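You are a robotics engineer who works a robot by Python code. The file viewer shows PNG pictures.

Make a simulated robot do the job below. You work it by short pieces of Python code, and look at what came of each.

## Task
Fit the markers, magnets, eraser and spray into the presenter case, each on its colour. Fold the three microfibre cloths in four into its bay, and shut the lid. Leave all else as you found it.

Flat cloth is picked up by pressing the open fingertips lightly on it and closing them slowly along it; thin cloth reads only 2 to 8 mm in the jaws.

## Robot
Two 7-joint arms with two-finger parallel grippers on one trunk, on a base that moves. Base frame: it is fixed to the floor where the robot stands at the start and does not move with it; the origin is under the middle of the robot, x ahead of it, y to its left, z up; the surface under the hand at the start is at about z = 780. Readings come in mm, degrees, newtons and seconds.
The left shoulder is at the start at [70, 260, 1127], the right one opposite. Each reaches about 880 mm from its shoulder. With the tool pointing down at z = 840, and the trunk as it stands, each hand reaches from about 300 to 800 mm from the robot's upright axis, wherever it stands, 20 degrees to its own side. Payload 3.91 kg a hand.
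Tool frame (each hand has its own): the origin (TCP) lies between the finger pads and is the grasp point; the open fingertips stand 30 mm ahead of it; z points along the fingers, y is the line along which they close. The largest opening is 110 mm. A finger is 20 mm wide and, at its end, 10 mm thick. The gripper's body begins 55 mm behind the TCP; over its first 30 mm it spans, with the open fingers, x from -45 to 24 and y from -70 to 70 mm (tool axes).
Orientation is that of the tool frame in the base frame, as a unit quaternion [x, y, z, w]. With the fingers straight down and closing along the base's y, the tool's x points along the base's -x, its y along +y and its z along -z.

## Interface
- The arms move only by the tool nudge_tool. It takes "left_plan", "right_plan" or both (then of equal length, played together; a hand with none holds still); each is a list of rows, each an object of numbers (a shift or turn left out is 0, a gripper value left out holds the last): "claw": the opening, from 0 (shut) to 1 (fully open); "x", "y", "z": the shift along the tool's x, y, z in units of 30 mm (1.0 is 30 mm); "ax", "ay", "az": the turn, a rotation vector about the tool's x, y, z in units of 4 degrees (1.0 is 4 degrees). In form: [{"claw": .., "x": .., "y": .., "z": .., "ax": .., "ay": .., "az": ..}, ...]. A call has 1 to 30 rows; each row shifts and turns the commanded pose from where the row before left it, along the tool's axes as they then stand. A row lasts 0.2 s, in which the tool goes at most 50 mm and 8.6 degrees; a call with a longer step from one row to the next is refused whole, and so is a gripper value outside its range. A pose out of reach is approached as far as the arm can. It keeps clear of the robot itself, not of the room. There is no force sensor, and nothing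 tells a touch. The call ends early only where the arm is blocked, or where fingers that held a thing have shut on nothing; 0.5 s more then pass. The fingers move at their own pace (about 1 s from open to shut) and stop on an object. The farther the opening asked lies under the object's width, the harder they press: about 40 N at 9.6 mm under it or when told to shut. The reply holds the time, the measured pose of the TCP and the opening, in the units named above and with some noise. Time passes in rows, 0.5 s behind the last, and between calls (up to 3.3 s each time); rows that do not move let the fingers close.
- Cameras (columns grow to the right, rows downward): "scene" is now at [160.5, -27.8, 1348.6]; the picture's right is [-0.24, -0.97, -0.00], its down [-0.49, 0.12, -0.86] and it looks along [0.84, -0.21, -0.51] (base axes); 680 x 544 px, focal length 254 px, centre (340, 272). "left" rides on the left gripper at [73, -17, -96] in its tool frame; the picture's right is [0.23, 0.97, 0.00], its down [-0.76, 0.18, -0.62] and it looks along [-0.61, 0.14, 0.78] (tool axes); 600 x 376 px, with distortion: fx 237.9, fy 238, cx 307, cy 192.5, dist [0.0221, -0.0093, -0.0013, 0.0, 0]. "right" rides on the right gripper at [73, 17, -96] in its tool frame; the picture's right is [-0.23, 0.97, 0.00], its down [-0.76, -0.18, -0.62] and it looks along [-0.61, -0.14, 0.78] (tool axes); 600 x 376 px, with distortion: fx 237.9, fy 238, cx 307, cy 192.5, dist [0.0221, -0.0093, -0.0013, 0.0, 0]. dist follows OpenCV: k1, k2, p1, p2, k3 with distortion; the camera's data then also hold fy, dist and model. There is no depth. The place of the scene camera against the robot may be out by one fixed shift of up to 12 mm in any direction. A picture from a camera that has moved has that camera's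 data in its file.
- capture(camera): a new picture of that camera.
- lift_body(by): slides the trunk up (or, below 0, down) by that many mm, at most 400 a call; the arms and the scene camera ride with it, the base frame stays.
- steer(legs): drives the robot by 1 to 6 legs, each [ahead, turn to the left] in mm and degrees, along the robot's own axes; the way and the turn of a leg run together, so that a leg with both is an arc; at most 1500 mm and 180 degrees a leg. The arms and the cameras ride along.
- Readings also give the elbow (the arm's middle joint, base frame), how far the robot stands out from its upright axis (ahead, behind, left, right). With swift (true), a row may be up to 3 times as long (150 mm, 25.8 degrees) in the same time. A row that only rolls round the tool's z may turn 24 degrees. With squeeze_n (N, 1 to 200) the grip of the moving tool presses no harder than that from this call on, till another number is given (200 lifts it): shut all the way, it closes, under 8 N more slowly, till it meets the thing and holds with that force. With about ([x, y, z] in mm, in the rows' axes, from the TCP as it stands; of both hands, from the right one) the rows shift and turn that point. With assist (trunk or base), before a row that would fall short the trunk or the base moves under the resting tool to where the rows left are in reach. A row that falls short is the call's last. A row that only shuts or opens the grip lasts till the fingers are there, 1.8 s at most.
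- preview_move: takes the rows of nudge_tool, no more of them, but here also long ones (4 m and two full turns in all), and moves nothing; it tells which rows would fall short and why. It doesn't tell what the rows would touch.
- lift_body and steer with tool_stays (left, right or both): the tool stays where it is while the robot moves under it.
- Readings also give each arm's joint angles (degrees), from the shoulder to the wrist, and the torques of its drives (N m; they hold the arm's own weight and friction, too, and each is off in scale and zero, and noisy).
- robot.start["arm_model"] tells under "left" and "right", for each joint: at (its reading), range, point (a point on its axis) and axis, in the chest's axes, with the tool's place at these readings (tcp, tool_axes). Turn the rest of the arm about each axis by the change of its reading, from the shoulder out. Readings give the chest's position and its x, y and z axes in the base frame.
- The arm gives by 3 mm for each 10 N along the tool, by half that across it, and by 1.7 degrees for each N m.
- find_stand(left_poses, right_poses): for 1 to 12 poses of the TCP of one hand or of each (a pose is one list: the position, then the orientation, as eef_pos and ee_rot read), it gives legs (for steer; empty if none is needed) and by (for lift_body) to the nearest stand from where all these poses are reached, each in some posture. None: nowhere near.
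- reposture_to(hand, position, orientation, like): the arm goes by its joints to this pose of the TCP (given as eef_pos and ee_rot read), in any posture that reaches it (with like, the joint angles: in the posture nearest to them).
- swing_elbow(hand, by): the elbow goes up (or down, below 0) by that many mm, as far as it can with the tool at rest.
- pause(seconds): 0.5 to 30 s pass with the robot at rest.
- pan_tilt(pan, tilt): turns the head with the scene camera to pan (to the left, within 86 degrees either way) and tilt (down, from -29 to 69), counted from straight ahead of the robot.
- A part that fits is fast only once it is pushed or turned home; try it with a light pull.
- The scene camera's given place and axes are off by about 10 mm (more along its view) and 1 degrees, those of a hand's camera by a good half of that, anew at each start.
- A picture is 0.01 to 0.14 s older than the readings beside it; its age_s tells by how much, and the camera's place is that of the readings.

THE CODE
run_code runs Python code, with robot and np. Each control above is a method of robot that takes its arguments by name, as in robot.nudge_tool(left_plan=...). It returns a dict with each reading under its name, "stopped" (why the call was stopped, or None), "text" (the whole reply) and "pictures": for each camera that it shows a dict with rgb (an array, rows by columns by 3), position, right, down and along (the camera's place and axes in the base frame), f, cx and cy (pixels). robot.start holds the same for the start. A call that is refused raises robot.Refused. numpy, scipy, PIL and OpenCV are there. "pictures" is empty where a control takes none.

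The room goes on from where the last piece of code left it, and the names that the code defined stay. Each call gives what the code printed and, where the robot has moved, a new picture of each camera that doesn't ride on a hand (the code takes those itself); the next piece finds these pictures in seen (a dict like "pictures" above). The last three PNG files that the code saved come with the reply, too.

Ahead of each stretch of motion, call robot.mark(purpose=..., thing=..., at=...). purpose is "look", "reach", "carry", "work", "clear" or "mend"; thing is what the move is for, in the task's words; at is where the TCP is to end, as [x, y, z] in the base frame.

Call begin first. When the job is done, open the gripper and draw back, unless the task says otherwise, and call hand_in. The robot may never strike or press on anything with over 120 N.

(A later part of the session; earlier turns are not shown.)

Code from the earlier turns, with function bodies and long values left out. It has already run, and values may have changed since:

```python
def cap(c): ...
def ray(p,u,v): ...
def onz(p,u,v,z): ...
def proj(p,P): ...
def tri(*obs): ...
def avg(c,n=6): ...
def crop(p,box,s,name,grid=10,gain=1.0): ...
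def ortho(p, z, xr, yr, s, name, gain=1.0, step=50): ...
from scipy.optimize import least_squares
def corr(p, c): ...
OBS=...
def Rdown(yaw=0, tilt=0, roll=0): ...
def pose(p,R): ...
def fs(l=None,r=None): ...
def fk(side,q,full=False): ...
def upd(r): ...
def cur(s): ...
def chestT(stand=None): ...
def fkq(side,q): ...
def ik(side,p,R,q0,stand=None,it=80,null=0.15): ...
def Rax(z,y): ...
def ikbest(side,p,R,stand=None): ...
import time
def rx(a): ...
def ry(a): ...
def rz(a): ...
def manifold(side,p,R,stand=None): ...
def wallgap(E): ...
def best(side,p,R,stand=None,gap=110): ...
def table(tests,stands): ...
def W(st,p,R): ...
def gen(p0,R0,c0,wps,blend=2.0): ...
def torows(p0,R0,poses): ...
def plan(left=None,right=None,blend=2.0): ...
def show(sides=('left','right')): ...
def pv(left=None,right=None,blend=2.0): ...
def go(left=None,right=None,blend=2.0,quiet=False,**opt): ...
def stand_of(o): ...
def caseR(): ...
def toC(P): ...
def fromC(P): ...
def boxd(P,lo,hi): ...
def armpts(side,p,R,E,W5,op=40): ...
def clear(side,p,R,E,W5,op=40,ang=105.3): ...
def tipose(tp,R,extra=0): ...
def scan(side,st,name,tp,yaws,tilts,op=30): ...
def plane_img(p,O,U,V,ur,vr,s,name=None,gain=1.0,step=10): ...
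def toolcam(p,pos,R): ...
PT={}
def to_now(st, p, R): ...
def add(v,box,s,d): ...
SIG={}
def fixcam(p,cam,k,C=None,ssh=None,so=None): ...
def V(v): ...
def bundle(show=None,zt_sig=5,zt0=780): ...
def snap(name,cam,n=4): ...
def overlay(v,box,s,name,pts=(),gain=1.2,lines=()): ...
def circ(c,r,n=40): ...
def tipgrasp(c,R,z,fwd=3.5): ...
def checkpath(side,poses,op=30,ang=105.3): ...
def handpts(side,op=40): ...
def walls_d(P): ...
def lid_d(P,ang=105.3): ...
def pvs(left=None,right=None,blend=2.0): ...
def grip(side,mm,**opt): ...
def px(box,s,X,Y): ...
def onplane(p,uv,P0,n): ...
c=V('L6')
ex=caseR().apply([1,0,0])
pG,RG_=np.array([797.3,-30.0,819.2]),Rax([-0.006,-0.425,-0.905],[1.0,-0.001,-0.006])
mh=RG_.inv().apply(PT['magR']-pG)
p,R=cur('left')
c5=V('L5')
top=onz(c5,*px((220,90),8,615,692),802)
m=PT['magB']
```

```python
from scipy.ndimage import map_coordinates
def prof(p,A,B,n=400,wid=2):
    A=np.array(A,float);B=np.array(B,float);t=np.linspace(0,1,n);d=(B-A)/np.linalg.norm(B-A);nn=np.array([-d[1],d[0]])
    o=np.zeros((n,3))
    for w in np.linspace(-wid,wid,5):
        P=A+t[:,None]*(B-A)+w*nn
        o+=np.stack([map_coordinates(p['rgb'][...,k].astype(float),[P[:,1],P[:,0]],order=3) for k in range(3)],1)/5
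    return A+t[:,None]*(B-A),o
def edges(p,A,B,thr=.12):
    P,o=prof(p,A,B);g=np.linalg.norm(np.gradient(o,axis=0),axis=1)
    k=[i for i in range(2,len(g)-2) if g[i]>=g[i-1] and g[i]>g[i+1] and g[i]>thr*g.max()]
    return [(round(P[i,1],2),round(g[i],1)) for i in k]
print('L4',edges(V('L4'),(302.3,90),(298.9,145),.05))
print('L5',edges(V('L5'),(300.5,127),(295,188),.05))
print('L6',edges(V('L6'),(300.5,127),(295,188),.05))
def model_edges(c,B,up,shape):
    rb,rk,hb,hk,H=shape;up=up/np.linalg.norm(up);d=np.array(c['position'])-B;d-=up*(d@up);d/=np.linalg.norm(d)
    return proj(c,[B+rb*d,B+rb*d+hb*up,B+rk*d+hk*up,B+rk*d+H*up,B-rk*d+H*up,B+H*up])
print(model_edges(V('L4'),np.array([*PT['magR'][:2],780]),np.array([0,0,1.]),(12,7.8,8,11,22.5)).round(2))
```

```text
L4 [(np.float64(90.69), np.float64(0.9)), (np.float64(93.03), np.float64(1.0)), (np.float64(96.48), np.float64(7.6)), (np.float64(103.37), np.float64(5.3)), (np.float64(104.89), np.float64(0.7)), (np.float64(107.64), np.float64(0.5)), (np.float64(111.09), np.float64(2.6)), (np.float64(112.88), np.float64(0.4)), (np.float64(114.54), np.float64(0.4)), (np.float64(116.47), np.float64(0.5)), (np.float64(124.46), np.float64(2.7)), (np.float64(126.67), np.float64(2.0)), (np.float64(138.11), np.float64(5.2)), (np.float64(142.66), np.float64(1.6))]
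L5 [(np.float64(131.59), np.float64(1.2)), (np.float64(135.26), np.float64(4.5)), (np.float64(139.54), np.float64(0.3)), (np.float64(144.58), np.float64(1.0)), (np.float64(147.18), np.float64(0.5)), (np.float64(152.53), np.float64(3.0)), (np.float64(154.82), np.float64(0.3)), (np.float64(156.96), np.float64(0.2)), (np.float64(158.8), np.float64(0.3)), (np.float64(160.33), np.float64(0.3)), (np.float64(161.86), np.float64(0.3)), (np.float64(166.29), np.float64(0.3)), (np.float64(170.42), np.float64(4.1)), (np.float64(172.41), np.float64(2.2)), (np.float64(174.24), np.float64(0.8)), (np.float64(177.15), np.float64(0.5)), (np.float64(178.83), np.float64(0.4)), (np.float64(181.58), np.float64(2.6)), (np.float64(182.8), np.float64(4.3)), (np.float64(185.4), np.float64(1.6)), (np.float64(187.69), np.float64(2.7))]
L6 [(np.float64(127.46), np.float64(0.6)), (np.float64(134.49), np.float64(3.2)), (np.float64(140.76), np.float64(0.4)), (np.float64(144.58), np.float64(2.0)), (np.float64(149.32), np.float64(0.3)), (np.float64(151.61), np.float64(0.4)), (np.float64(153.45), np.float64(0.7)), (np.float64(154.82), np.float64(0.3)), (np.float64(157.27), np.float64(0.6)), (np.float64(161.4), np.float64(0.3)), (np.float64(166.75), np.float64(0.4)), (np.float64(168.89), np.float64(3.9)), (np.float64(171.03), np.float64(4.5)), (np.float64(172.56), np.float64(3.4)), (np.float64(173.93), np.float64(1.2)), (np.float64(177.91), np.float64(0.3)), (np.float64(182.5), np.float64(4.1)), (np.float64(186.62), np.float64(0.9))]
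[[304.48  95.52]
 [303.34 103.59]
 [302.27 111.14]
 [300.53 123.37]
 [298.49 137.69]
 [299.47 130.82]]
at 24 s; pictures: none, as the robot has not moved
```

```python
e4=np.array([96.48,103.37,111.09,124.46,138.11]);e5=np.array([134.9,144.58,152.5,170.3,182.65])
def f4(x): return np.r_[model_edges(V('L4'),np.array([797.2,x[0],780.]),np.array([0,0,1.]),(12,x[4],x[1],x[2],x[3]))[:5,1]-e4]
s=least_squares(f4,[-39,8,11,22,7.5]);print(s.x.round(2),s.fun.round(2));sh=(12,s.x[4],*s.x[1:4])
c5=V('L5')
for fixp in(None,0):
    def f5(x):
        a=np.radians(x[2] if fixp is None else fixp)
        return model_edges(c5,np.array([797.5,x[0],780+x[1]]),np.array([0,np.sin(a),np.cos(a)]),sh)[:5,1]-e5
    s5=least_squares(f5,[-54,0,0]);print(s5.x.round(2),s5.fun.round(2))
for a in(-6,-3,0,3,6):
    s5=least_squares(lambda x:model_edges(c5,np.array([797.5,x[0],780]),np.array([0,np.sin(np.radians(a)),np.cos(np.radians(a))]),sh)[:5,1]-e5,[-54]);print('on table',a,s5.x.round(1),s5.fun.round(2))
```

```text
[-39.76   6.86   9.79  22.44   7.5 ] [ 0.  0. -0. -0.  0.]
[-51.85   2.52   0.37] [ 0.2  -0.39  0.15  0.12 -0.07]
[-51.75   2.5    0.  ] [ 0.17 -0.38  0.15  0.19 -0.14]
on table -6 [-53.3] [ 0.26  0.25  0.2   0.86 -2.02]
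on table -3 [-54.4] [ 0.48  0.08  0.2   0.31 -1.44]
on table 0 [-55.5] [ 0.75 -0.06  0.21 -0.29 -0.93]
on table 3 [-56.6] [ 1.08 -0.16  0.22 -0.94 -0.49]
on table 6 [-57.7] [ 1.46 -0.22  0.24 -1.63 -0.13]
at 24 s; pictures: none, as the robot has not moved
```

```python
Bh=RG_.inv().apply(np.array([797.4,-52.5,782.0])-pG);print(Bh.round(1))
Rp=Rdown(-2.5,25)
pp=np.array([711.3,-294.6,819.8])-Rp.apply(Bh);print(pp.round(1))
robot.mark(purpose='carry',thing='red magnet',at=[float(v) for v in pp])
go(left=[dict(p=pp+[0,0,14],R=Rp,v=16),dict(p=pp,v=8)],blend=1.2)
snap('L7','left')
overlay('L7',(240,90,370,210),9,'a.png',lines=[circ([711.3,-294.6,824.3],14),circ([711.3,-294.6,824.3],17.5),circ([711.3,-294.6,842.7],7.5)],gain=1.8)
```

```text
[-4.6  0.4 43.2]
[ 688.9 -294.   857.1]
left rows 5 miss [-0.3, 0.1, 1.7] 0.2
left p [688.6, -293.9, 858.8] z [0.421, -0.02, -0.907] y [0.047, 0.999, 0.0] open 14.3 
   q [49.9, -16.5, -76.5, 45.1, -57.5, -66.5, 148.1] el [614.0, -32.0, 1148.0] 
   tq [17.17, -7.83, 3.36, 4.36, 0.7, 0.2, -0.03]
t 25.3 base [251.2, 0.1, -24.9] chest [248.5, 0.1, 1370.8] stopped None
at 25 s; pictures: scene, a.png
```

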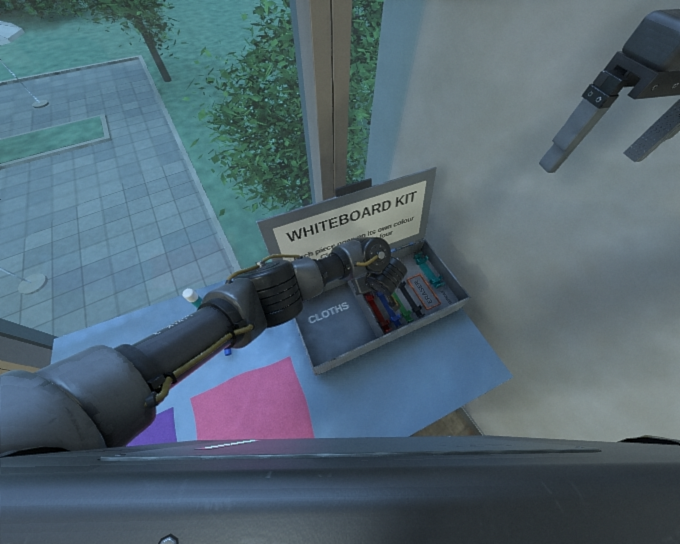

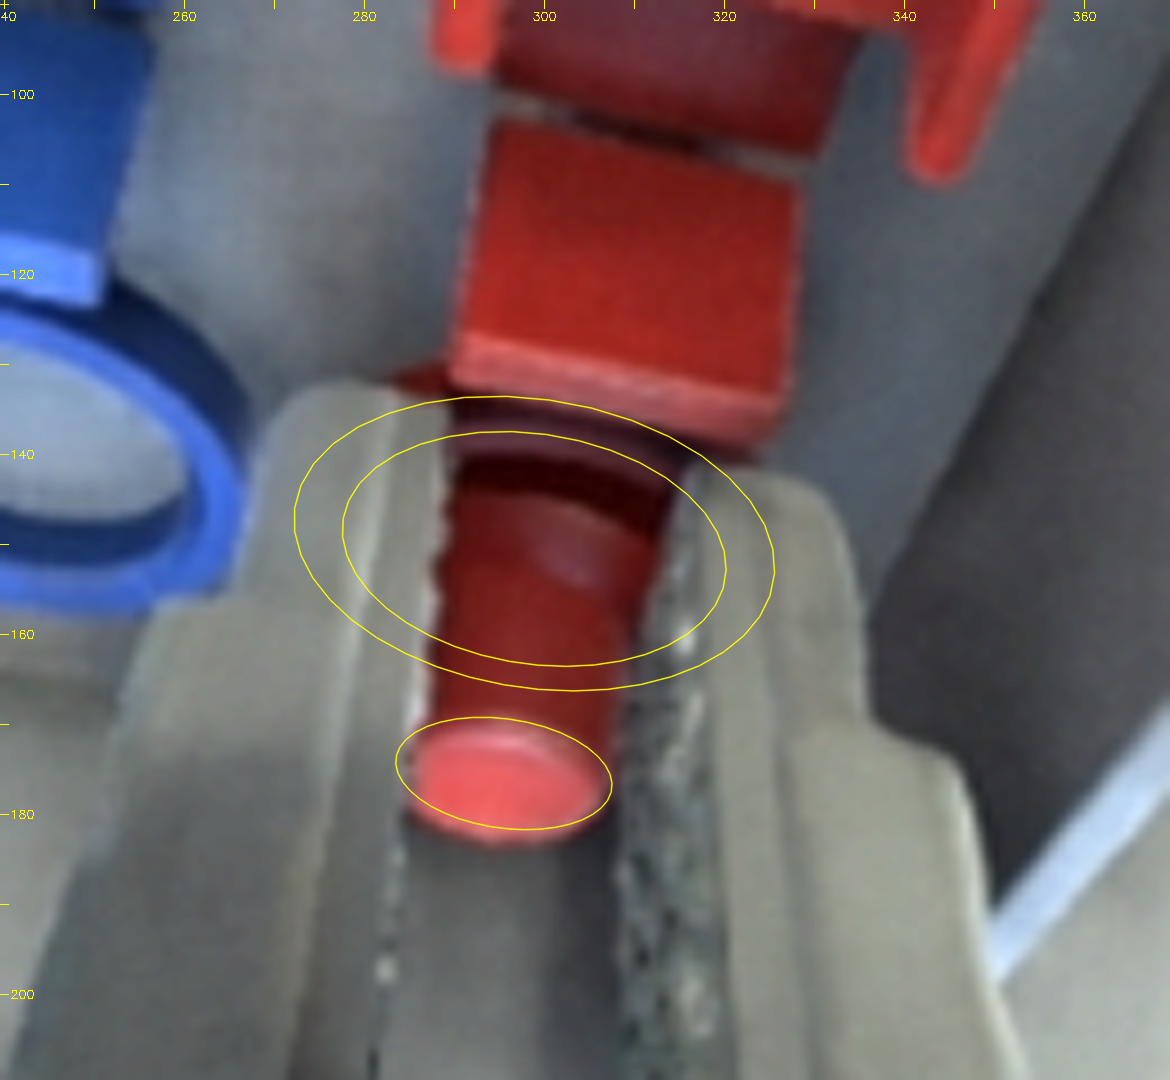

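```python
Rg=Rdown(-55,25);zg=Rg.as_matrix()[:,2]
pg=tipgrasp(PT['magB'],Rg,795.6,fwd=4.5)
p0,R0_=cur('left')
path=[dict(p=p0+[-16,0,36],v=25),dict(p=(672,-280,930),R=Rdown(-20,25),c=20),dict(p=(665,-170,935),R=Rdown(-50,25),c=34),dict(p=(700,-10,935),R=Rdown(-75,25)),dict(p=(800,45,915),R=Rdown(-62,25)),dict(p=pg-42*zg,R=Rg)]
print(pvs(left=path))
checkpath('left',plan(left=path+[dict(p=pg)])[1]['left'],op=20)
```

```text
19 left hand would fall short: row 17, 19 (row 17: the arm would meet the robot's body; short by 39.0 mm and 3.0 degrees; another posture of the arm reaches the last pose)
0 [686.0, -294.0, 864.0] [50, -16, -75, 46, -59, -68, 149] mg 7 el [614.0, -31.0, 1147.0] wall 626 clr [56.0, 1.0]
1 [680.0, -294.0, 879.0] [49, -16, -71, 50, -64, -72, 151] mg 7 el [614.0, -29.0, 1144.0] wall 629 clr [56.0, 6.0]
2 [674.0, -291.0, 898.0] [48, -16, -67, 55, -72, -76, 153] mg 7 el [615.0, -24.0, 1140.0] wall 634 clr [58.0, 5.0]
3 [672.0, -286.0, 915.0] [47, -14, -64, 60, -79, -77, 153] mg 5 el [621.0, -15.0, 1137.0] wall 642 clr [61.0, 19.0]
4 [672.0, -274.0, 926.0] [42, -12, -54, 68, -84, -84, 143] mg 0 el [611.0, 7.0, 1110.0] wall 665 clr [63.0, 31.0]
5 [670.0, -253.0, 931.0] [32, -10, -41, 79, -83, -92, 123] mg 1 el [579.0, 36.0, 1070.0] wall 698 clr [65.0, 36.0]
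6 [669.0, -226.0, 932.0] [24, -9, -32, 88, -82, -95, 105] mg 2 el [547.0, 63.0, 1043.0] wall 728 clr [67.0, 42.0]
7 [667.0, -199.0, 934.0] [17, -10, -22, 96, -82, -96, 87] mg 2 el [509.0, 78.0, 1025.0] wall 747 clr [66.0, 60.0]
8 [668.0, -168.0, 935.0] [9, -14, -10, 104, -79, -96, 63] mg 5 el [463.0, 83.0, 1014.0] wall 756 clr [62.0, 69.0]
9 [674.0, -131.0, 935.0] [4, -21, 6, 110, -74, -96, 33] mg 2 el [412.0, 62.0, 1019.0] wall 741 clr [54.0, 66.0]
10 [683.0, -90.0, 935.0] [-3, -22, 6, 117, -35, -95, -15] mg 1 el [374.0, 75.0, 1017.0] wall 758 clr [44.0, 41.0]
11 [692.0, -49.0, 935.0] [-4, -23, 8, 120, -6, -99, -51] mg 0 el [369.0, 75.0, 1018.0] wall 758 clr [39.0, 34.0]
12 [709.0, -14.0, 933.0] [-1, -22, 13, 120, 6, -103, -69] mg 1 el [386.0, 75.0, 1016.0] wall 756 clr [47.0, 43.0]
13 [738.0, 11.0, 927.0] [3, -20, 18, 117, 10, -103, -75] mg 3 el [413.0, 75.0, 1014.0] wall 754 clr [54.0, 53.0]
14 [775.0, 30.0, 919.0] [7, -18, 21, 112, 15, -101, -77] mg 5 el [443.0, 81.0, 1013.0] wall 756 clr [60.0, 66.0]
15 [810.0, 41.0, 905.0] [11, -17, 25, 106, 16, -97, -77] mg 6 el [470.0, 77.0, 1017.0] wall 750 clr [59.0, 84.0]
16 [845.0, 40.0, 884.0] [16, -16, 28, 97, 16, -91, -77] mg 7 el [497.0, 72.0, 1024.0] wall 742 clr [48.0, 102.0]
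17 [872.0, 34.0, 856.0] [20, -16, 32, 87, 16, -83, -77] mg 7 el [520.0, 65.0, 1033.0] wall 732 clr [57.0, 90.0]
18 [885.0, 26.0, 832.0] [22, -16, 35, 80, 14, -78, -77] mg 7 el [533.0, 61.0, 1039.0] wall 727 clr [62.0, 86.0]
19 [888.0, 23.0, 823.0] [23, -16, 36, 77, 14, -76, -77] mg 7 el [537.0, 60.0, 1040.0] wall 725 clr [62.0, 84.0]
at 25 s; pictures: scene
```

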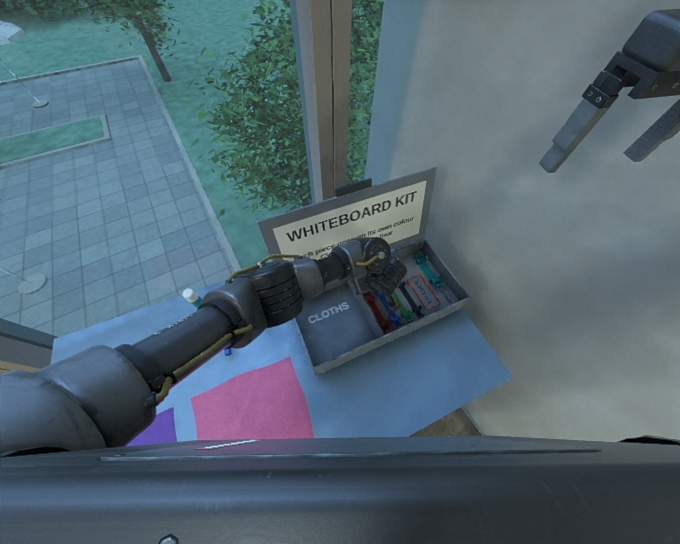

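```python
for ya,yb,yc in[(-30,-60,-80),(-40,-70,-85),(-45,-80,-90),(-35,-60,-70)]:
    path=[dict(p=p0+[-12,0,30],v=25,R=Rdown(-6,25)),dict(p=(680,-285,915),R=Rdown(ya,25),c=20),dict(p=(675,-170,930),R=Rdown(yb,25),c=34),dict(p=(705,-10,930),R=Rdown(yc,25)),dict(p=(800,45,915),R=Rdown(-65,25)),dict(p=pg-42*zg,R=Rg)]
    print(ya,yb,yc,pvs(left=path+[dict(p=pg)]))
```

```text
-30 -60 -80 20 every row is in reach
-40 -70 -85 21 every row is in reach
-45 -80 -90 23 every row is in reach
-35 -60 -70 20 every row is in reach
at 25 s; pictures: scene
```

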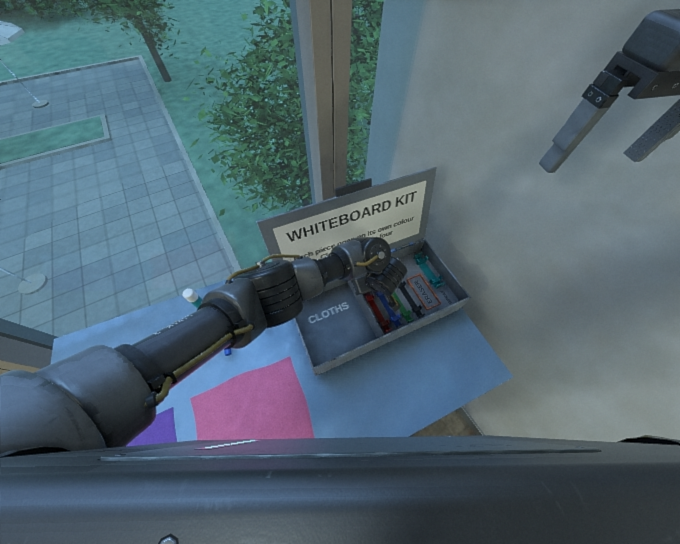

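```python
robot.mark(purpose='clear',thing='red magnet',at=[float(v) for v in p0+[-12,0,30]])
grip('left',20.5)
path=[dict(p=p0+[-12,0,30],v=22,R=Rdown(-4,25)),dict(p=(680,-287,915),R=Rdown(-33,25),c=20.5),dict(p=(675,-170,930),R=Rdown(-60,25),c=34),dict(p=(705,-10,930),R=Rdown(-72,25)),dict(p=(800,45,915),R=Rdown(-62,25)),dict(p=pg-42*zg,R=Rg)]
robot.mark(purpose='reach',thing='blue magnet',at=[float(v) for v in pg])
go(left=path)
snap('L8','left');snap('S4','scene')
m=PT['magB']
overlay('L8',(240,60,370,180),8,'a.png',pts=[m],lines=[circ(m,7.6),circ([*m[:2],780],12),circ([*m[:2],787],12)],gain=1.2)
crop(V('S4'),(330,240,450,340),9,'b.png',gain=1.4)
crop(V('L8'),(0,0,600,376),2,'c.png',grid=20,gain=1.2)
```

```text
grip {'left': 20.2} None
left rows 20 miss [0.6, 0.7, 0.0] 0.24
left p [877.9, 37.8, 860.9] z [0.239, -0.348, -0.907] y [0.821, 0.571, -0.002] open 33.3 
   q [46.7, 44.3, -73.5, 84.4, -42.5, -24.9, 77.7] el [721.0, 336.0, 1178.0] 
   tq [17.96, 6.19, 7.01, 3.72, 1.02, 0.02, 0.06]
t 30.7 base [251.2, 0.1, -24.9] chest [248.8, 0.2, 1371.3] stopped None
at 31 s; pictures: scene, a.png, b.png, c.png
```

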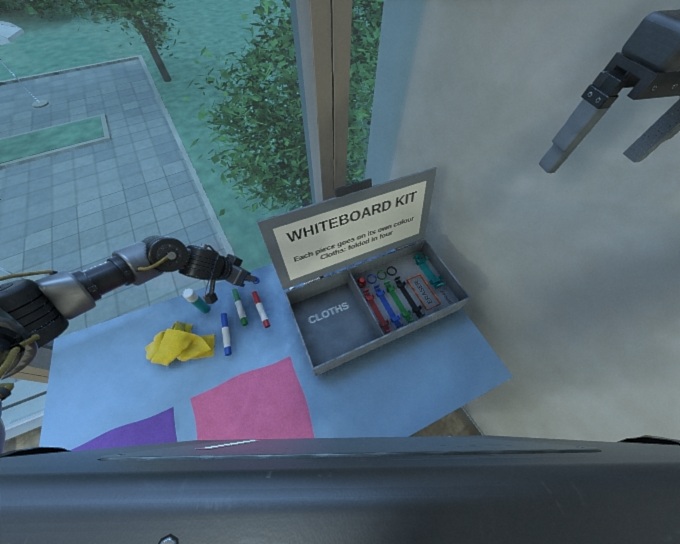

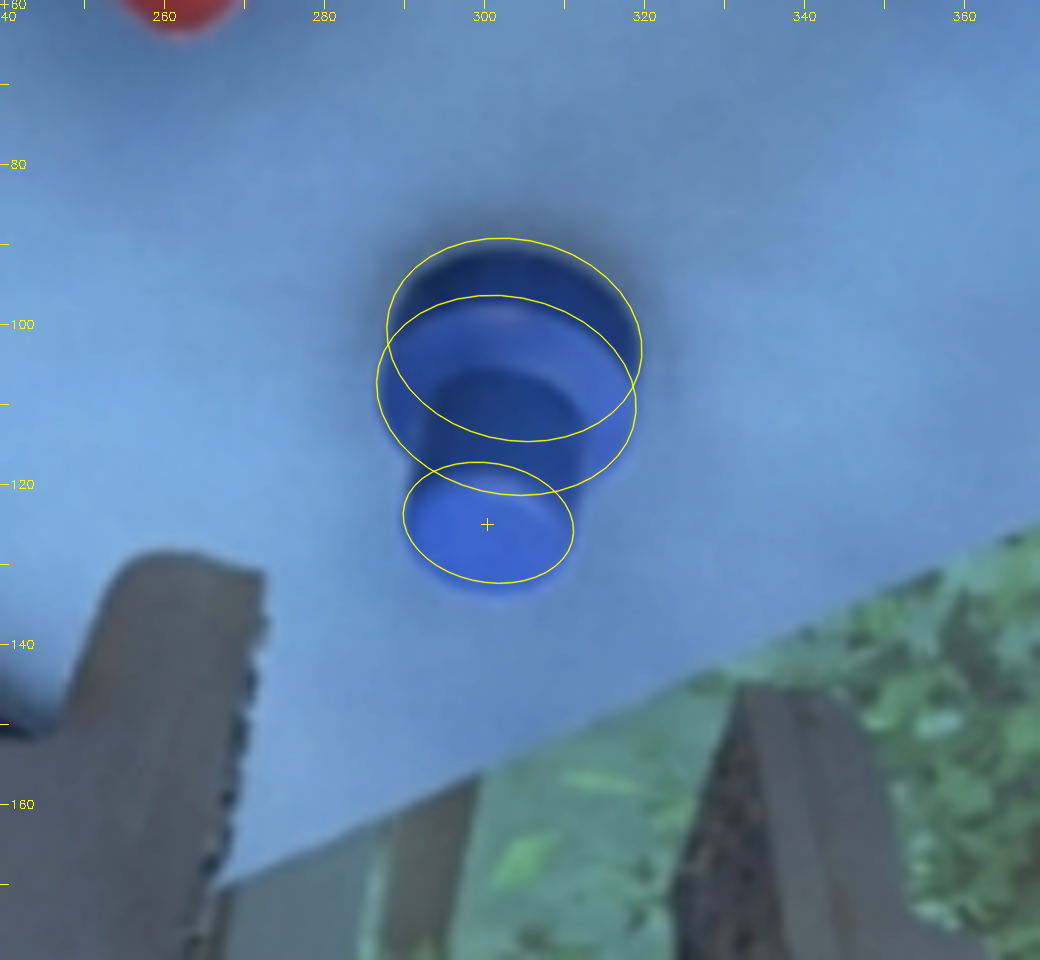

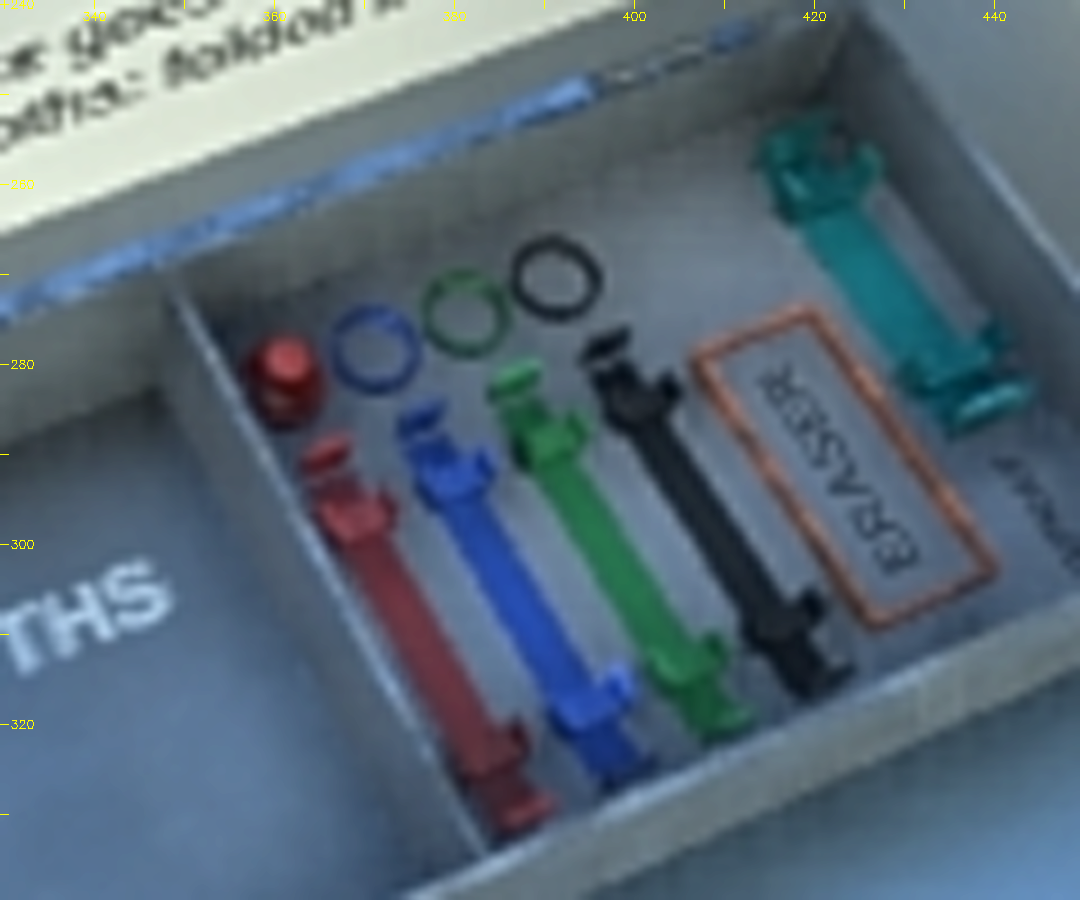

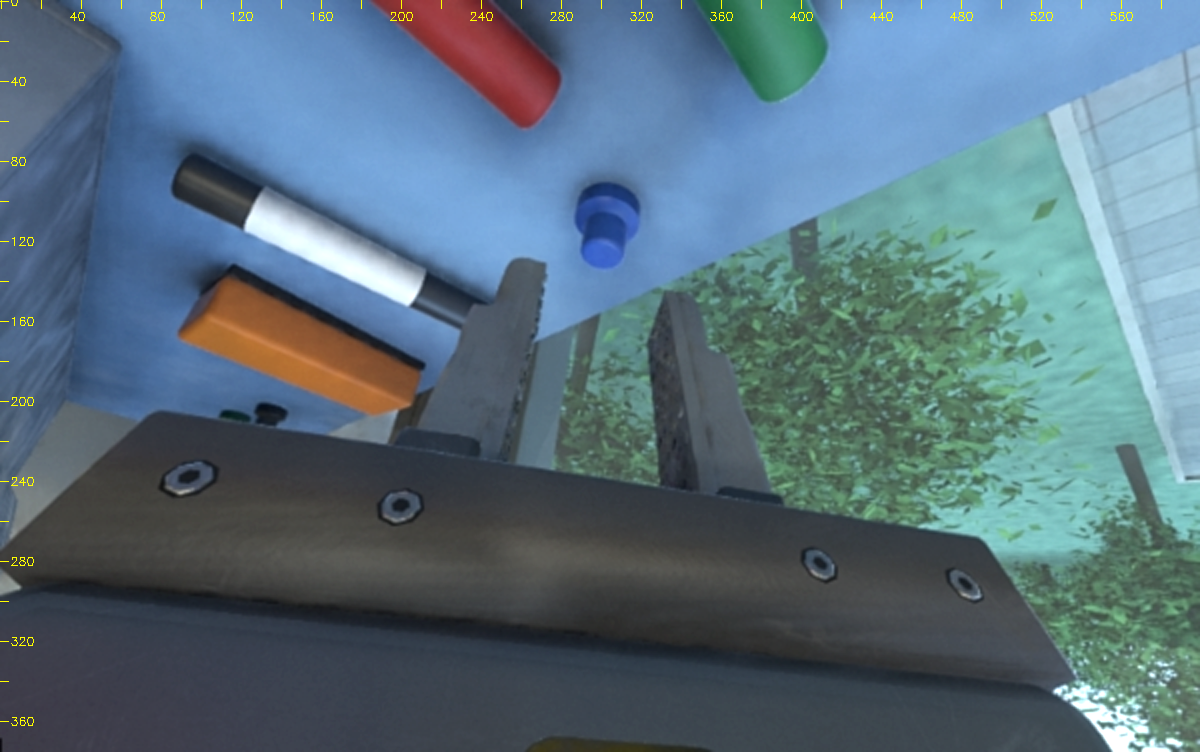

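```python
add('L8',(240,60),8,dict(magB=(492,533)));add('L8',(0,0),2,dict(BLb=(121,46),eraA=(234,264),eraB=(225,278),eraC=(178,334),eraD=(425,366),eraE=(413,404),eraF=(372,416)))
add('L3',(240,0),6,dict(eraD=(594,1060),eraE=(588,1129),eraF=(529,1185)))
SIG.update(L4=.35,L8=.35,L3=.4)
bundle(show=['magB','eraA','eraB','eraC','eraD','eraE','eraF'])
pg=tipgrasp(PT['magB'],Rg,796.0,fwd=4.5)
go(left=[dict(p=pg,R=Rg,v=24)])
grip('left',0,squeeze_n=25)
pG,RG_=cur('left')
snap('L9','left');m=PT['magB']
overlay('L9',(260,100,350,190),10,'a.png',pts=[m],lines=[circ(m,7.6),circ([*m[:2],780.3],12),circ([*m[:2],787],12)],gain=1.6)
```

```text
{'scene': [-0.46, -8.86, -2.63, -0.57, 0.8, 0.52], 'left': [4.38, 3.0, 0.6, -0.66, 0.32, -0.33], 'right': [0.49, -6.93, -2.84, -0.47, -0.51, -0.08]} zt 780.6 screw [ 23.5 -65.1  46.2  25.4   9.7  56.1  29.6] ssh [ 3.1  3.8 -4.3] {0: [0.14, -0.87, -0.01]}
fing rms 0.45 view rms {'S0': 0.39, 'L0': 0.49, 'R0': 0.38, 'S1': 0.37, 'S2': 0.46, 'L2': 0.21, 'S3': 0.4, 'L3': 0.39, 'R3': 0.47, 'L4': 2.26, 'L8': 2.53}
magB [892.6, 16.2, 802.2] {'S3': [-0.9, 0.2]}
eraA [805.8, -154.7, 781.2] {}
eraB [809.4, -191.2, 783.6] {'L4': [0.2, -7.8], 'L3': [-1.1, -0.3], 'L8': [-0.1, 10.1]}
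eraC [800.4, -194.5, 810.5] {}
eraD [910.5, -161.6, 786.2] {}
eraE [913.1, -169.3, 809.7] {}
eraF [904.7, -207.7, 813.1] {}
left rows 4 miss [-0.7, 0.0, -0.1] 0.26
left p [887.2, 22.9, 823.1] z [0.244, -0.344, -0.907] y [0.817, 0.577, 0.001] open 33.3 
   q [45.2, 39.1, -74.4, 74.8, -38.0, -22.7, 72.8] el [718.0, 308.0, 1157.0] 
   tq [18.02, 5.15, 6.31, 3.6, 0.97, -0.01, 0.11]
t 31.9 base [251.2, 0.1, -24.9] chest [248.9, 0.2, 1371.3] stopped None
grip {'left': 14.3} None
at 33 s; pictures: scene, a.png
```

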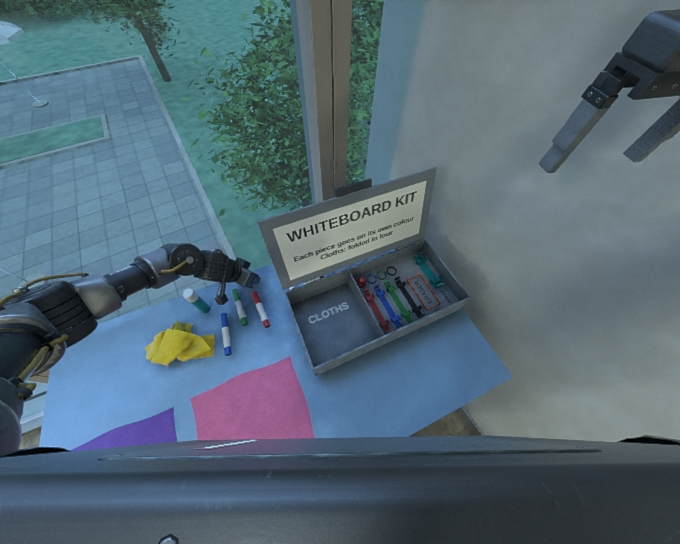

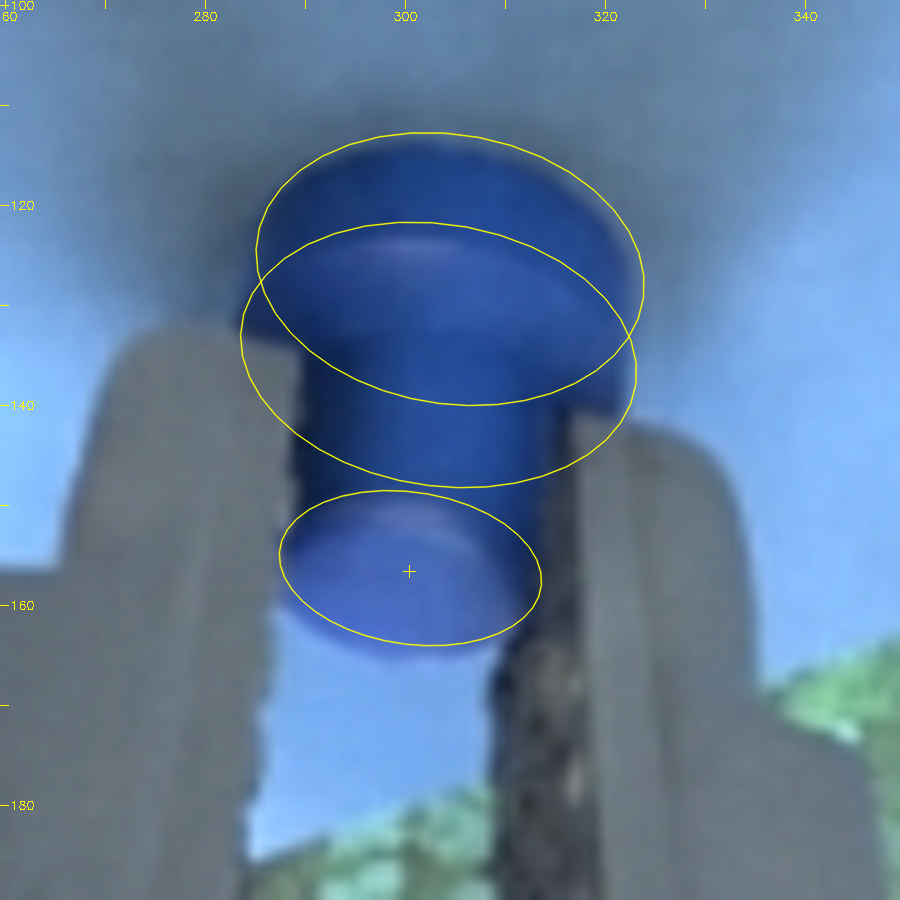

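```python
for n in('eraB','eraD','eraE'): OBS[n].pop('L8')
hb=np.array([np.cos(np.radians(-55)),np.sin(np.radians(-55)),0])
Bh=RG_.inv().apply(np.array([*PT['magB'][:2],780.5])+0.6*hb-pG)
Rp=Rdown(-22,25);ringB=np.array([709.8,-333.2,821.3]);pp=ringB-Rp.apply(Bh);print(pp.round(1))
carry=[dict(p=pG+[-8,10,50],v=30),dict(p=(790,35,920),R=Rdown(-65,25)),dict(p=(705,-12,932),R=Rdown(-75,25)),dict(p=(672,-170,932),R=Rdown(-58,25)),dict(p=(688,-315,922),R=Rdown(-32,25)),dict(p=pp+[-5,2,48],R=Rp),dict(p=pp+[-3,1,26],v=25)]
t=pvs(left=carry+[dict(p=pp)]);print(t)
if 'every row' in t:
    robot.mark(purpose='carry',thing='blue magnet',at=[float(v) for v in pp])
    go(left=carry)
    snap('L10','left');p,R=cur('left');B=p+R.apply(Bh)
    overlay('L10',(200,40,400,200),6,'a.png',lines=[circ(ringB+[0,0,4],14),circ(ringB+[0,0,4],17.5),circ(B,12),circ(B+[0,0,22],7.6)],gain=1.6)
```

```text
[ 701.3 -330.1  863.4]
19 every row is in reach
left rows 18 miss [0.3, -0.3, 0.1] 0.25
left p [698.6, -329.4, 889.5] z [0.395, -0.157, -0.905] y [0.375, 0.927, 0.003] open 14.3 
   q [56.5, -16.4, -83.1, 47.6, -57.5, -54.9, 136.1] el [634.0, -42.0, 1178.0] 
   tq [19.86, -7.87, 4.84, 4.05, 0.66, -0.19, -0.03]
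t 37.2 base [251.2, 0.1, -24.9] chest [248.9, -0.1, 1370.4] stopped None
at 37 s; pictures: scene, a.png
```

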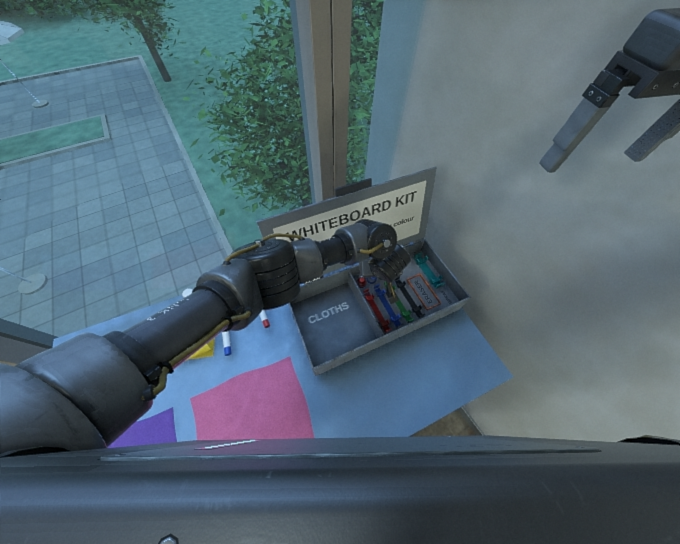

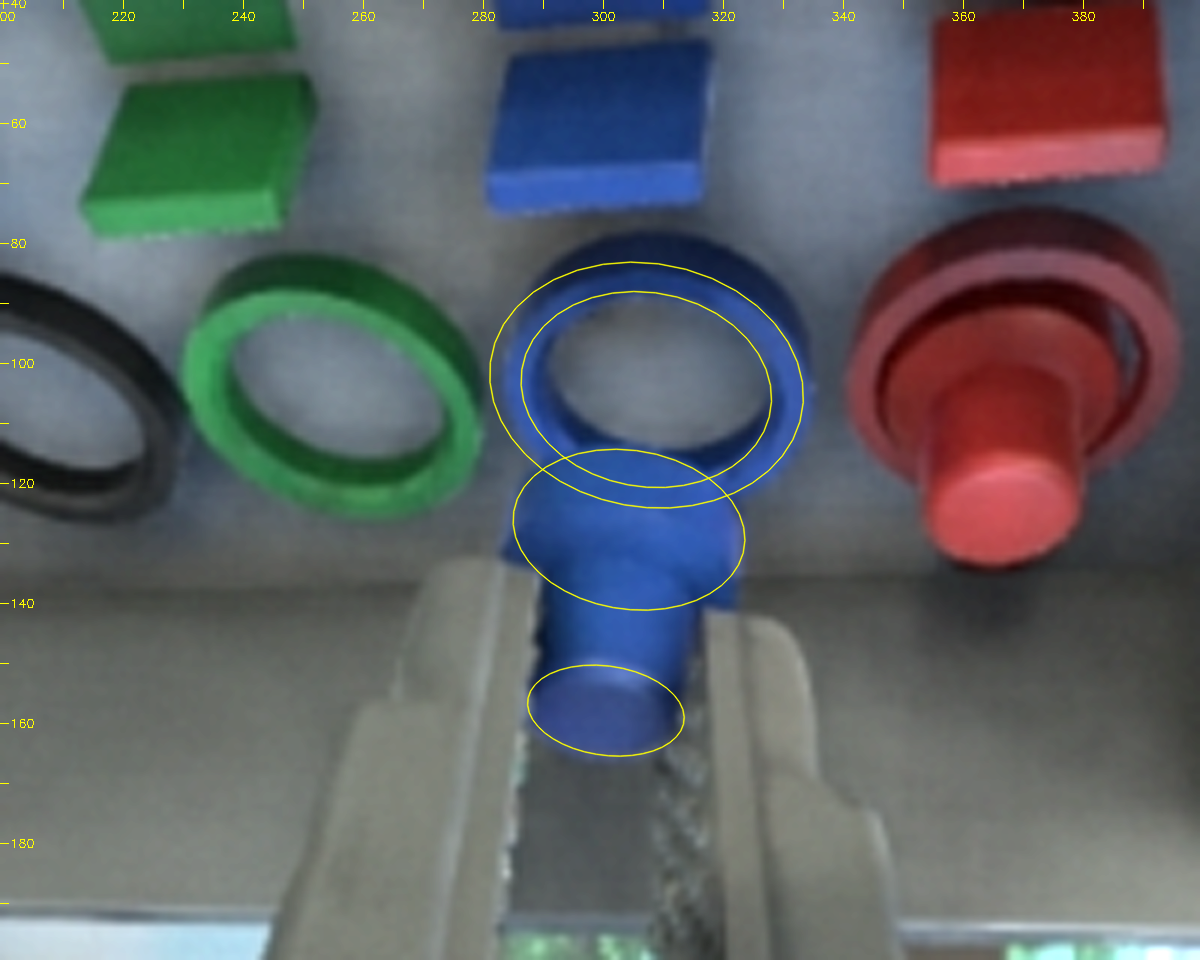

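```python
ringB=ringB+1.3*Rp.as_matrix()[:,1]*[1,1,0];pp=ringB-Rp.apply(Bh)+[0,0,-1.2]
go(left=[dict(p=pp+[0,0,12],R=Rp,v=16),dict(p=pp,v=8)],blend=1.2)
snap('L11','left')
overlay('L11',(240,70,400,200),7,'a.png',lines=[circ(ringB+[0,0,4],17.5),circ(ringB+[0,0,22],7.6)],gain=1.8)
```

```text
left rows 4 miss [0.1, -0.2, 0.4] 0.27
left p [701.9, -329.1, 862.6] z [0.389, -0.161, -0.907] y [0.377, 0.926, -0.003] open 14.3 
   q [55.0, -17.2, -85.9, 42.6, -50.6, -51.4, 131.1] el [625.0, -43.0, 1170.0] 
   tq [18.91, -9.01, 4.32, 4.07, 0.37, 0.01, 0.07]
t 38.5 base [251.3, 0.1, -24.9] chest [249.0, 0.2, 1370.4] stopped None
at 38 s; pictures: scene, a.png
```

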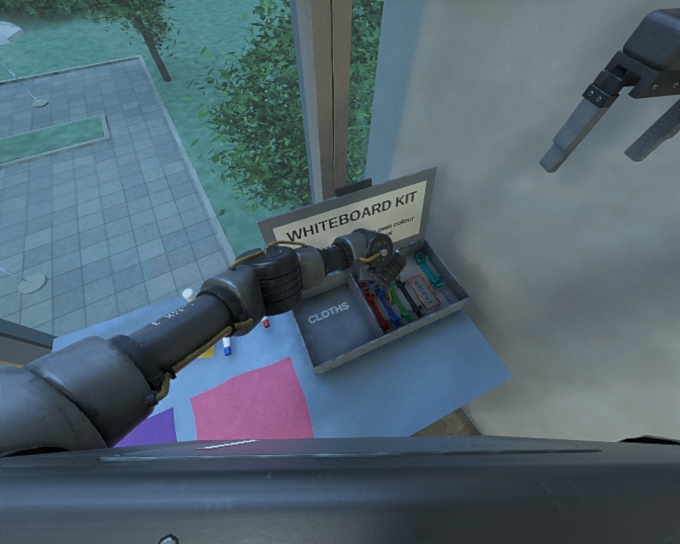

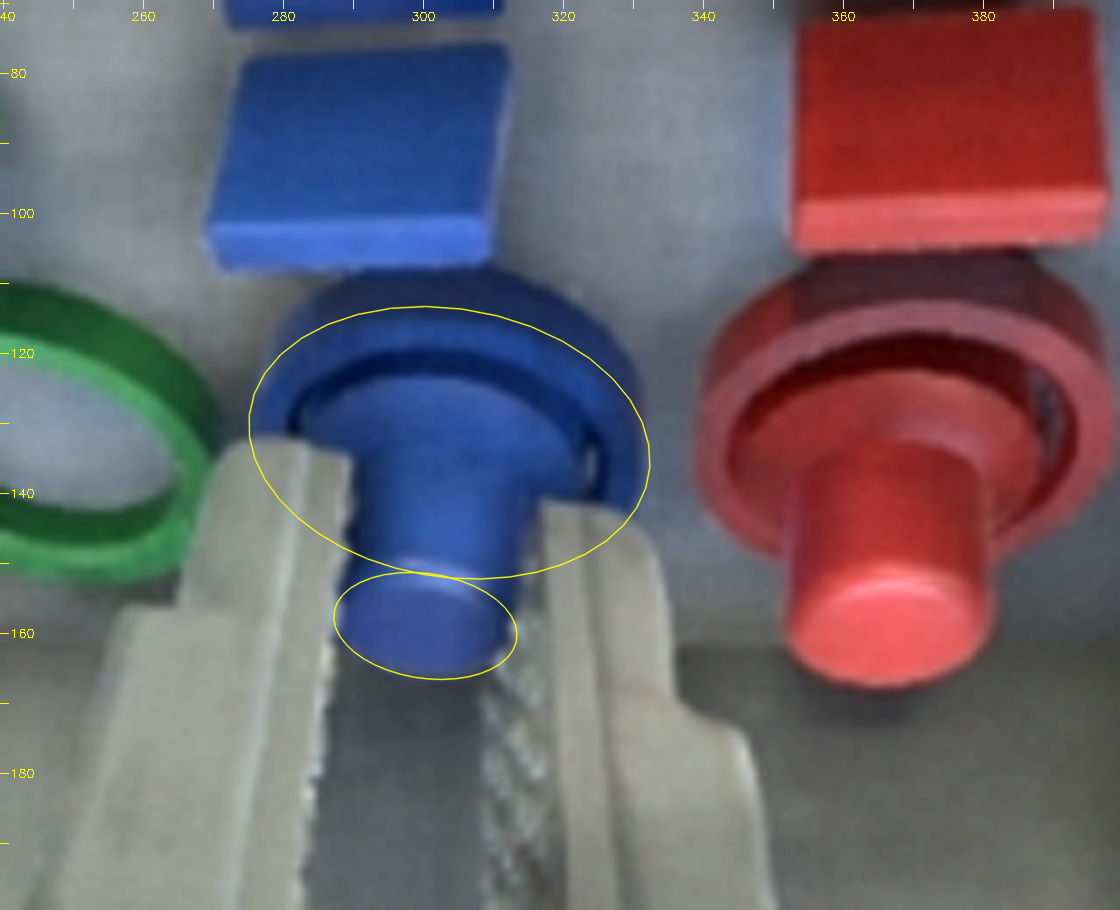

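```python
HINGE=np.array([243.,0,91.5])
def lidpose(th,phi=25,u0=200,inset=22,back=0):
    a=np.radians(th);u=np.array([-np.cos(a),0,np.sin(a)]);n=np.array([np.sin(a),0,np.cos(a)])
    z=-np.array([0,1.,0])*np.cos(np.radians(phi))-u*np.sin(np.radians(phi))
    tip=HINGE+u0*u+1.5*n+[0,-inset,0]
    return fromC(tip-(30+back)*z),caseR()*Rax(z,-n)
for h in(14,18):
  st=(249,0,h,1370)
  for phi in(0,25,40):
    o=[]
    for th in(105,85,60,35,10):
        b=best('left',*lidpose(th,phi),st);o.append('-' if b is None else f'{b[2]:.0f} {b[0].round().astype(int).tolist()}')
    print(h,phi,' | '.join(o))
print(onz(V('L3'),*px((240,0),6,331,1307),802).round(1),onz(V('L3'),*px((240,0),6,272,1350),802).round(1))
print('L8 base',onz(V('L8'),*px((0,0),2,271,413),784).round(1),onz(V('L8'),*px((0,0),2,234,417),784).round(1))
print(tri((V('L3'),*px((240,0),6,335,1278)),(V('L8'),*px((0,0),2,271,413))),tri((V('L3'),*px((240,0),6,274,1317)),(V('L8'),*px((0,0),2,234,417))))
print('black marker',[onz(V('L3'),*px((240,0),6,*q),789.5).round(1).tolist() for q in[(283,825),(733,917)]],[onz(V('L4'),*px((200,40),6,*q),789.5).round(1).tolist() for q in[(450,677),(1285,797)]])
st=(249,0,17,1370)
table([('right',f'st{x},{y}',(x,y,815),Rdown(0,8)) for x in(400,440) for y in(-200,-280,-360,-440)]+[('right',f'rdy{x},{y},{z}',(x,y,z),Rdown(0,8)) for x,y,z in[(440,-400,1000),(520,-400,1020),(600,-380,1020),(480,-300,1000)]],[st,(249,0,17,1410)])
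```

```text
14 0 20 [62, -3, -96, 46, -2, 55, -105] | 30 [59, 7, -92, 71, -8, 39, -131] | 27 [65, 10, -120, 86, 24, 28, -145] | 31 [24, 10, -53, 85, -53, 19, 141] | 37 [34, 14, -92, 78, -13, 35, 127]
14 25 17 [78, -6, -109, 50, -15, 49, -101] | 31 [71, 8, -93, 83, -26, 16, -125] | 28 [76, 11, -119, 106, 8, -9, -143] | 29 [7, 8, -43, 107, -46, -19, 143] | 42 [22, 19, -91, 93, 8, 9, 123]
14 40 10 [86, -13, -119, 47, -18, 51, -95] | 26 [77, 3, -92, 85, -40, 7, -119] | 32 [68, 11, -98, 112, -23, -29, -139] | 28 [1, 7, -48, 116, -30, -39, 135] | 40 [14, 17, -91, 97, 23, -2, 115]
18 0 12 [62, -11, -99, 35, -1, 61, -103] | 25 [60, 2, -93, 66, -9, 43, -131] | 27 [64, 6, -118, 82, 20, 31, -145] | 30 [27, 7, -58, 81, -52, 21, 141] | 33 [36, 10, -94, 74, -15, 37, 127]
18 25 9 [78, -14, -115, 41, -7, 55, -95] | 25 [71, 2, -93, 78, -28, 19, -127] | 29 [75, 7, -117, 103, 4, -5, -143] | 29 [10, 6, -46, 105, -48, -18, 143] | 40 [23, 17, -91, 91, 4, 10, 123]
18 40 2 [86, -21, -128, 38, -5, 58, -85] | 21 [78, -2, -93, 80, -40, 10, -121] | 30 [66, 7, -96, 109, -27, -26, -141] | 30 [8, 8, -57, 114, -27, -37, 139] | 39 [15, 16, -91, 95, 19, -1, 115]
[ 873.3 -365.   802. ] [ 860.2 -425.7  802. ]
L8 base [ 876.3 -379.2  784. ] [ 858.3 -428.9  784. ]
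(array([ 873.7, -363.6,  788.1]), [0.4, 0.4]) (array([ 858.2, -423.6,  785.5]), [0.4, 0.4])
black marker [[781.8, -89.5, 789.5], [915.7, -74.6, 789.5]] [[781.6, -90.8, 789.5], [915.9, -76.7, 789.5]]
                   249,0,17,1370    249,0,17,1410
r st400,-200           18 j3=-44        27 j3=-77
r st400,-280          19 j3=-107       27 j3=-119
r st400,-360          22 j3=-113       30 j3=-111
r st400,-440            15 j3=54       28 j3=-119
r st440,-200           18 j3=-44        26 j3=-55
r st440,-280          18 j3=-126       26 j3=-120
r st440,-360          22 j3=-120       30 j3=-108
r st440,-440            17 j3=45         22 j3=50
r rdy440,-400,1000               -                -
r rdy520,-400,1020               -         1 j3=135
r rdy600,-380,1020        1 j3=144         5 j3=138
r rdy480,-300,1000               -                -
at 38 s; pictures: none, as the robot has not moved
```

```python
def dp(side,poses,stand=None,q0=None,step=22,gap=95,verbose=False,zmin=940):
    """max-min joint margin over continuous joint paths; returns (margin, Q path, elbow path)"""
    L=[]
    for i,(p,R,*_) in enumerate(poses):
        Q,E,W5,mg=manifold(side,p,R,stand)
        ok=(E[:,2]>zmin)&(Q[:,1]<88)
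        if side=='right': ok&=wallgap(E)>gap
        if not ok.any(): return -1,i,None
        L.append((Q[ok],E[ok],mg[ok]))
    val=L[0][2].copy();cost=-np.minimum(val,30)
    if q0 is not None: val[np.abs(L[0][0]-q0).max(1)>step]=-1
    back=[]
    for i in range(1,len(L)):
        D=np.abs(L[i][0][:,None]-L[i-1][0][None]).max(2)
        vv=np.where(D<step,np.minimum(val[None],L[i][2][:,None]),-1)
        cc=cost[None]+D**2/30
        k=np.argmax(vv*1e4-cc,1);ar=np.arange(len(k));val=vv[ar,k];cost=cc[ar,k]-np.minimum(L[i][2],30);back.append(k)
        if val.max()<0: return -1,i,None
    k=int(np.argmax(val*1e4-cost));m=val[k];idx=[k]
    for b in back[::-1]: k=b[k];idx.append(k)
    idx=idx[::-1]
    return m,np.array([L[i][0][k] for i,k in enumerate(idx)]),np.array([L[i][1][k] for i,k in enumerate(idx)])
def seq(wps,v=30):
    return [(np.array(wps[0][0],float),wps[0][1],0)]+gen(wps[0][0],wps[0][1],0,[dict(p=p,R=R,v=v,w=6) for p,R in wps[1:]],blend=1.5)
R8=Rdown(0,8);R0d=Rdown(0,0)
paths={'mag':[((870,-365,826),R8),((850,-365,930),R8),((500,-360,962),R8),((430,-360,940),R8),((425,-360,826),R8)],
'era':[((856,-181,822),Rdown(-7,0)),((840,-190,930),Rdown(-7,0)),((500,-260,965),R0d),((430,-270,945),R0d),((425,-270,822),R0d)],
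'markK':[((849,-83,812),Rdown(6,0)),((830,-100,930),Rdown(6,0)),((500,-400,962),R0d),((430,-440,945),R0d),((425,-440,812),R0d)],
'toLane':[((425,-440,812),R0d),((440,-430,925),R0d),((600,-410,925),R0d),((612,-408,855),R0d)]}
for st in[(249,0,0,1420),(249,0,8,1420),(249,0,15,1420),(249,0,8,1380),(200,0,8,1380),(200,0,15,1380)]:
    o=[]
    for n,w in paths.items():
        m,Q,E=dp('right',seq(w),st);o.append(f'{n} {m:.0f} '+(f'fail@{Q}' if m<0 else f'q3 {Q[0,2]:.0f}>{Q[-1,2]:.0f}'))
    m,Q,E=dp('left',[lidpose(t,10) for t in np.arange(105,5,-5.)],st);o.append(f'lid {m:.0f}')
    print(st,' | '.join(o))
```

```text
(249, 0, 0, 1420) mag -1 fail@19 | era -1 fail@14 | markK -1 fail@0 | toLane 5 q3 47>27 | lid -1
(249, 0, 8, 1420) mag -1 fail@15 | era -1 fail@13 | markK -1 fail@19 | toLane 5 q3 66>40 | lid -1
(249, 0, 15, 1420) mag -1 fail@14 | era -1 fail@13 | markK -1 fail@18 | toLane 9 q3 36>-30 | lid -1
(249, 0, 8, 1380) mag -1 fail@13 | era -1 fail@11 | markK -1 fail@16 | toLane -1 fail@6 | lid -1
(200, 0, 8, 1380) mag -1 fail@14 | era -1 fail@14 | markK -1 fail@19 | toLane 0 q3 132>147 | lid -1
(200, 0, 15, 1380) mag -1 fail@14 | era -1 fail@13 | markK -1 fail@18 | toLane -1 fail@6 | lid -1
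at 38 s; pictures: none, as the robot has not moved
```

```python
def seq(wps,v=45):
    return [(np.array(wps[0][0],float),wps[0][1],0)]+gen(wps[0][0],wps[0][1],0,[dict(p=p,R=R,v=v,w=8) for p,R in wps[1:]],blend=1.0)
Rl=Rdown(-1.6,0)
def markpath(c,yaw,ly): return [((*c,812),Rdown(yaw,0)),((c[0]-20,c[1],900),Rdown(yaw,0)),((680,-40,922),Rl),((612,ly,922),Rl),((612,ly,858),Rl)]
PV={'mR':markpath((780,30),2,-292),'mG':markpath((815,90),0,-369),'mB':markpath((750,150),-7,-330)}
PVs={k:seq(w) for k,w in PV.items()}
t=time.time()
print('LEFT')
for st in[(249,0,-25,1250),(225,0,-35,1370),(200,-80,-30,1370),(200,-80,-30,1250),(150,-150,-30,1370),(150,-150,-30,1280),(150,-150,-45,1370),(150,-150,-45,1280),(180,-110,-40,1370)]:
    print(st,[(k,round(dp('left',s,st,step=30)[0])) for k,s in PVs.items()])
print('RIGHT')
for xy in[(250,0),(200,0),(250,60),(200,60),(150,80)]:
  for h in(10,20,30):
    print(xy,h,[[round(dp('right',s,(*xy,h,z),step=30)[0]) for k,s in PVs.items()] for z in(1200,1300,1370,1420)])
print(time.time()-t)
```

```text
LEFT
(249, 0, -25, 1250) [('mR', 4), ('mG', -1), ('mB', -1)]
(225, 0, -35, 1370) [('mR', -1), ('mG', -1), ('mB', -1)]
(200, -80, -30, 1370) [('mR', -1), ('mG', -1), ('mB', -1)]
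(200, -80, -30, 1250) [('mR', -1), ('mG', -1), ('mB', -1)]
(150, -150, -30, 1370) [('mR', -1), ('mG', -1), ('mB', -1)]
(150, -150, -30, 1280) [('mR', -1), ('mG', -1), ('mB', -1)]
(150, -150, -45, 1370) [('mR', -1), ('mG', -1), ('mB', -1)]
(150, -150, -45, 1280) [('mR', -1), ('mG', -1), ('mB', -1)]
(180, -110, -40, 1370) [('mR', -1), ('mG', -1), ('mB', -1)]
RIGHT
(250, 0) 10 [[-1, -1, -1], [-1, -1, -1], [-1, -1, -1], [6, -1, -1]]
(250, 0) 20 [[-1, -1, -1], [-1, -1, -1], [-1, -1, -1], [6, 6, 6]]
(250, 0) 30 [[-1, -1, -1], [-1, -1, -1], [-1, -1, -1], [6, 6, 6]]
(200, 0) 10 [[-1, -1, -1], [-1, -1, -1], [-1, -1, -1], [6, -1, -1]]
(200, 0) 20 [[-1, -1, -1], [-1, -1, -1], [-1, -1, -1], [6, -1, 6]]
(200, 0) 30 [[-1, -1, -1], [-1, -1, -1], [-1, -1, -1], [6, 6, 6]]
(250, 60) 10 [[-1, -1, -1], [-1, -1, -1], [-1, -1, -1], [6, 6, 6]]
(250, 60) 20 [[-1, -1, -1], [-1, -1, -1], [-1, -1, -1], [6, 6, 6]]
(250, 60) 30 [[-1, -1, -1], [-1, -1, -1], [-1, -1, -1], [7, 6, 6]]
(200, 60) 10 [[-1, -1, -1], [-1, -1, -1], [1, 1, -1], [9, -1, 4]]
(200, 60) 20 [[-1, -1, -1], [-1, -1, -1], [-1, -1, -1], [6, 6, 6]]
(200, 60) 30 [[-1, -1, -1], [-1, -1, -1], [-1, -1, -1], [6, 6, 6]]
(150, 80) 10 [[-1, -1, -1], [3, 0, 1], [10, -1, 5], [-1, -1, -1]]
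(150, 80) 20 [[-1, -1, -1], [-1, -1, -1], [5, 6, 3], [13, -1, 11]]
(150, 80) 30 [[-1, -1, -1], [-1, -1, -1], [2, 3, -1], [10, 10, 7]]
2.604527711868286
at 38 s; pictures: none, as the robot has not moved
```

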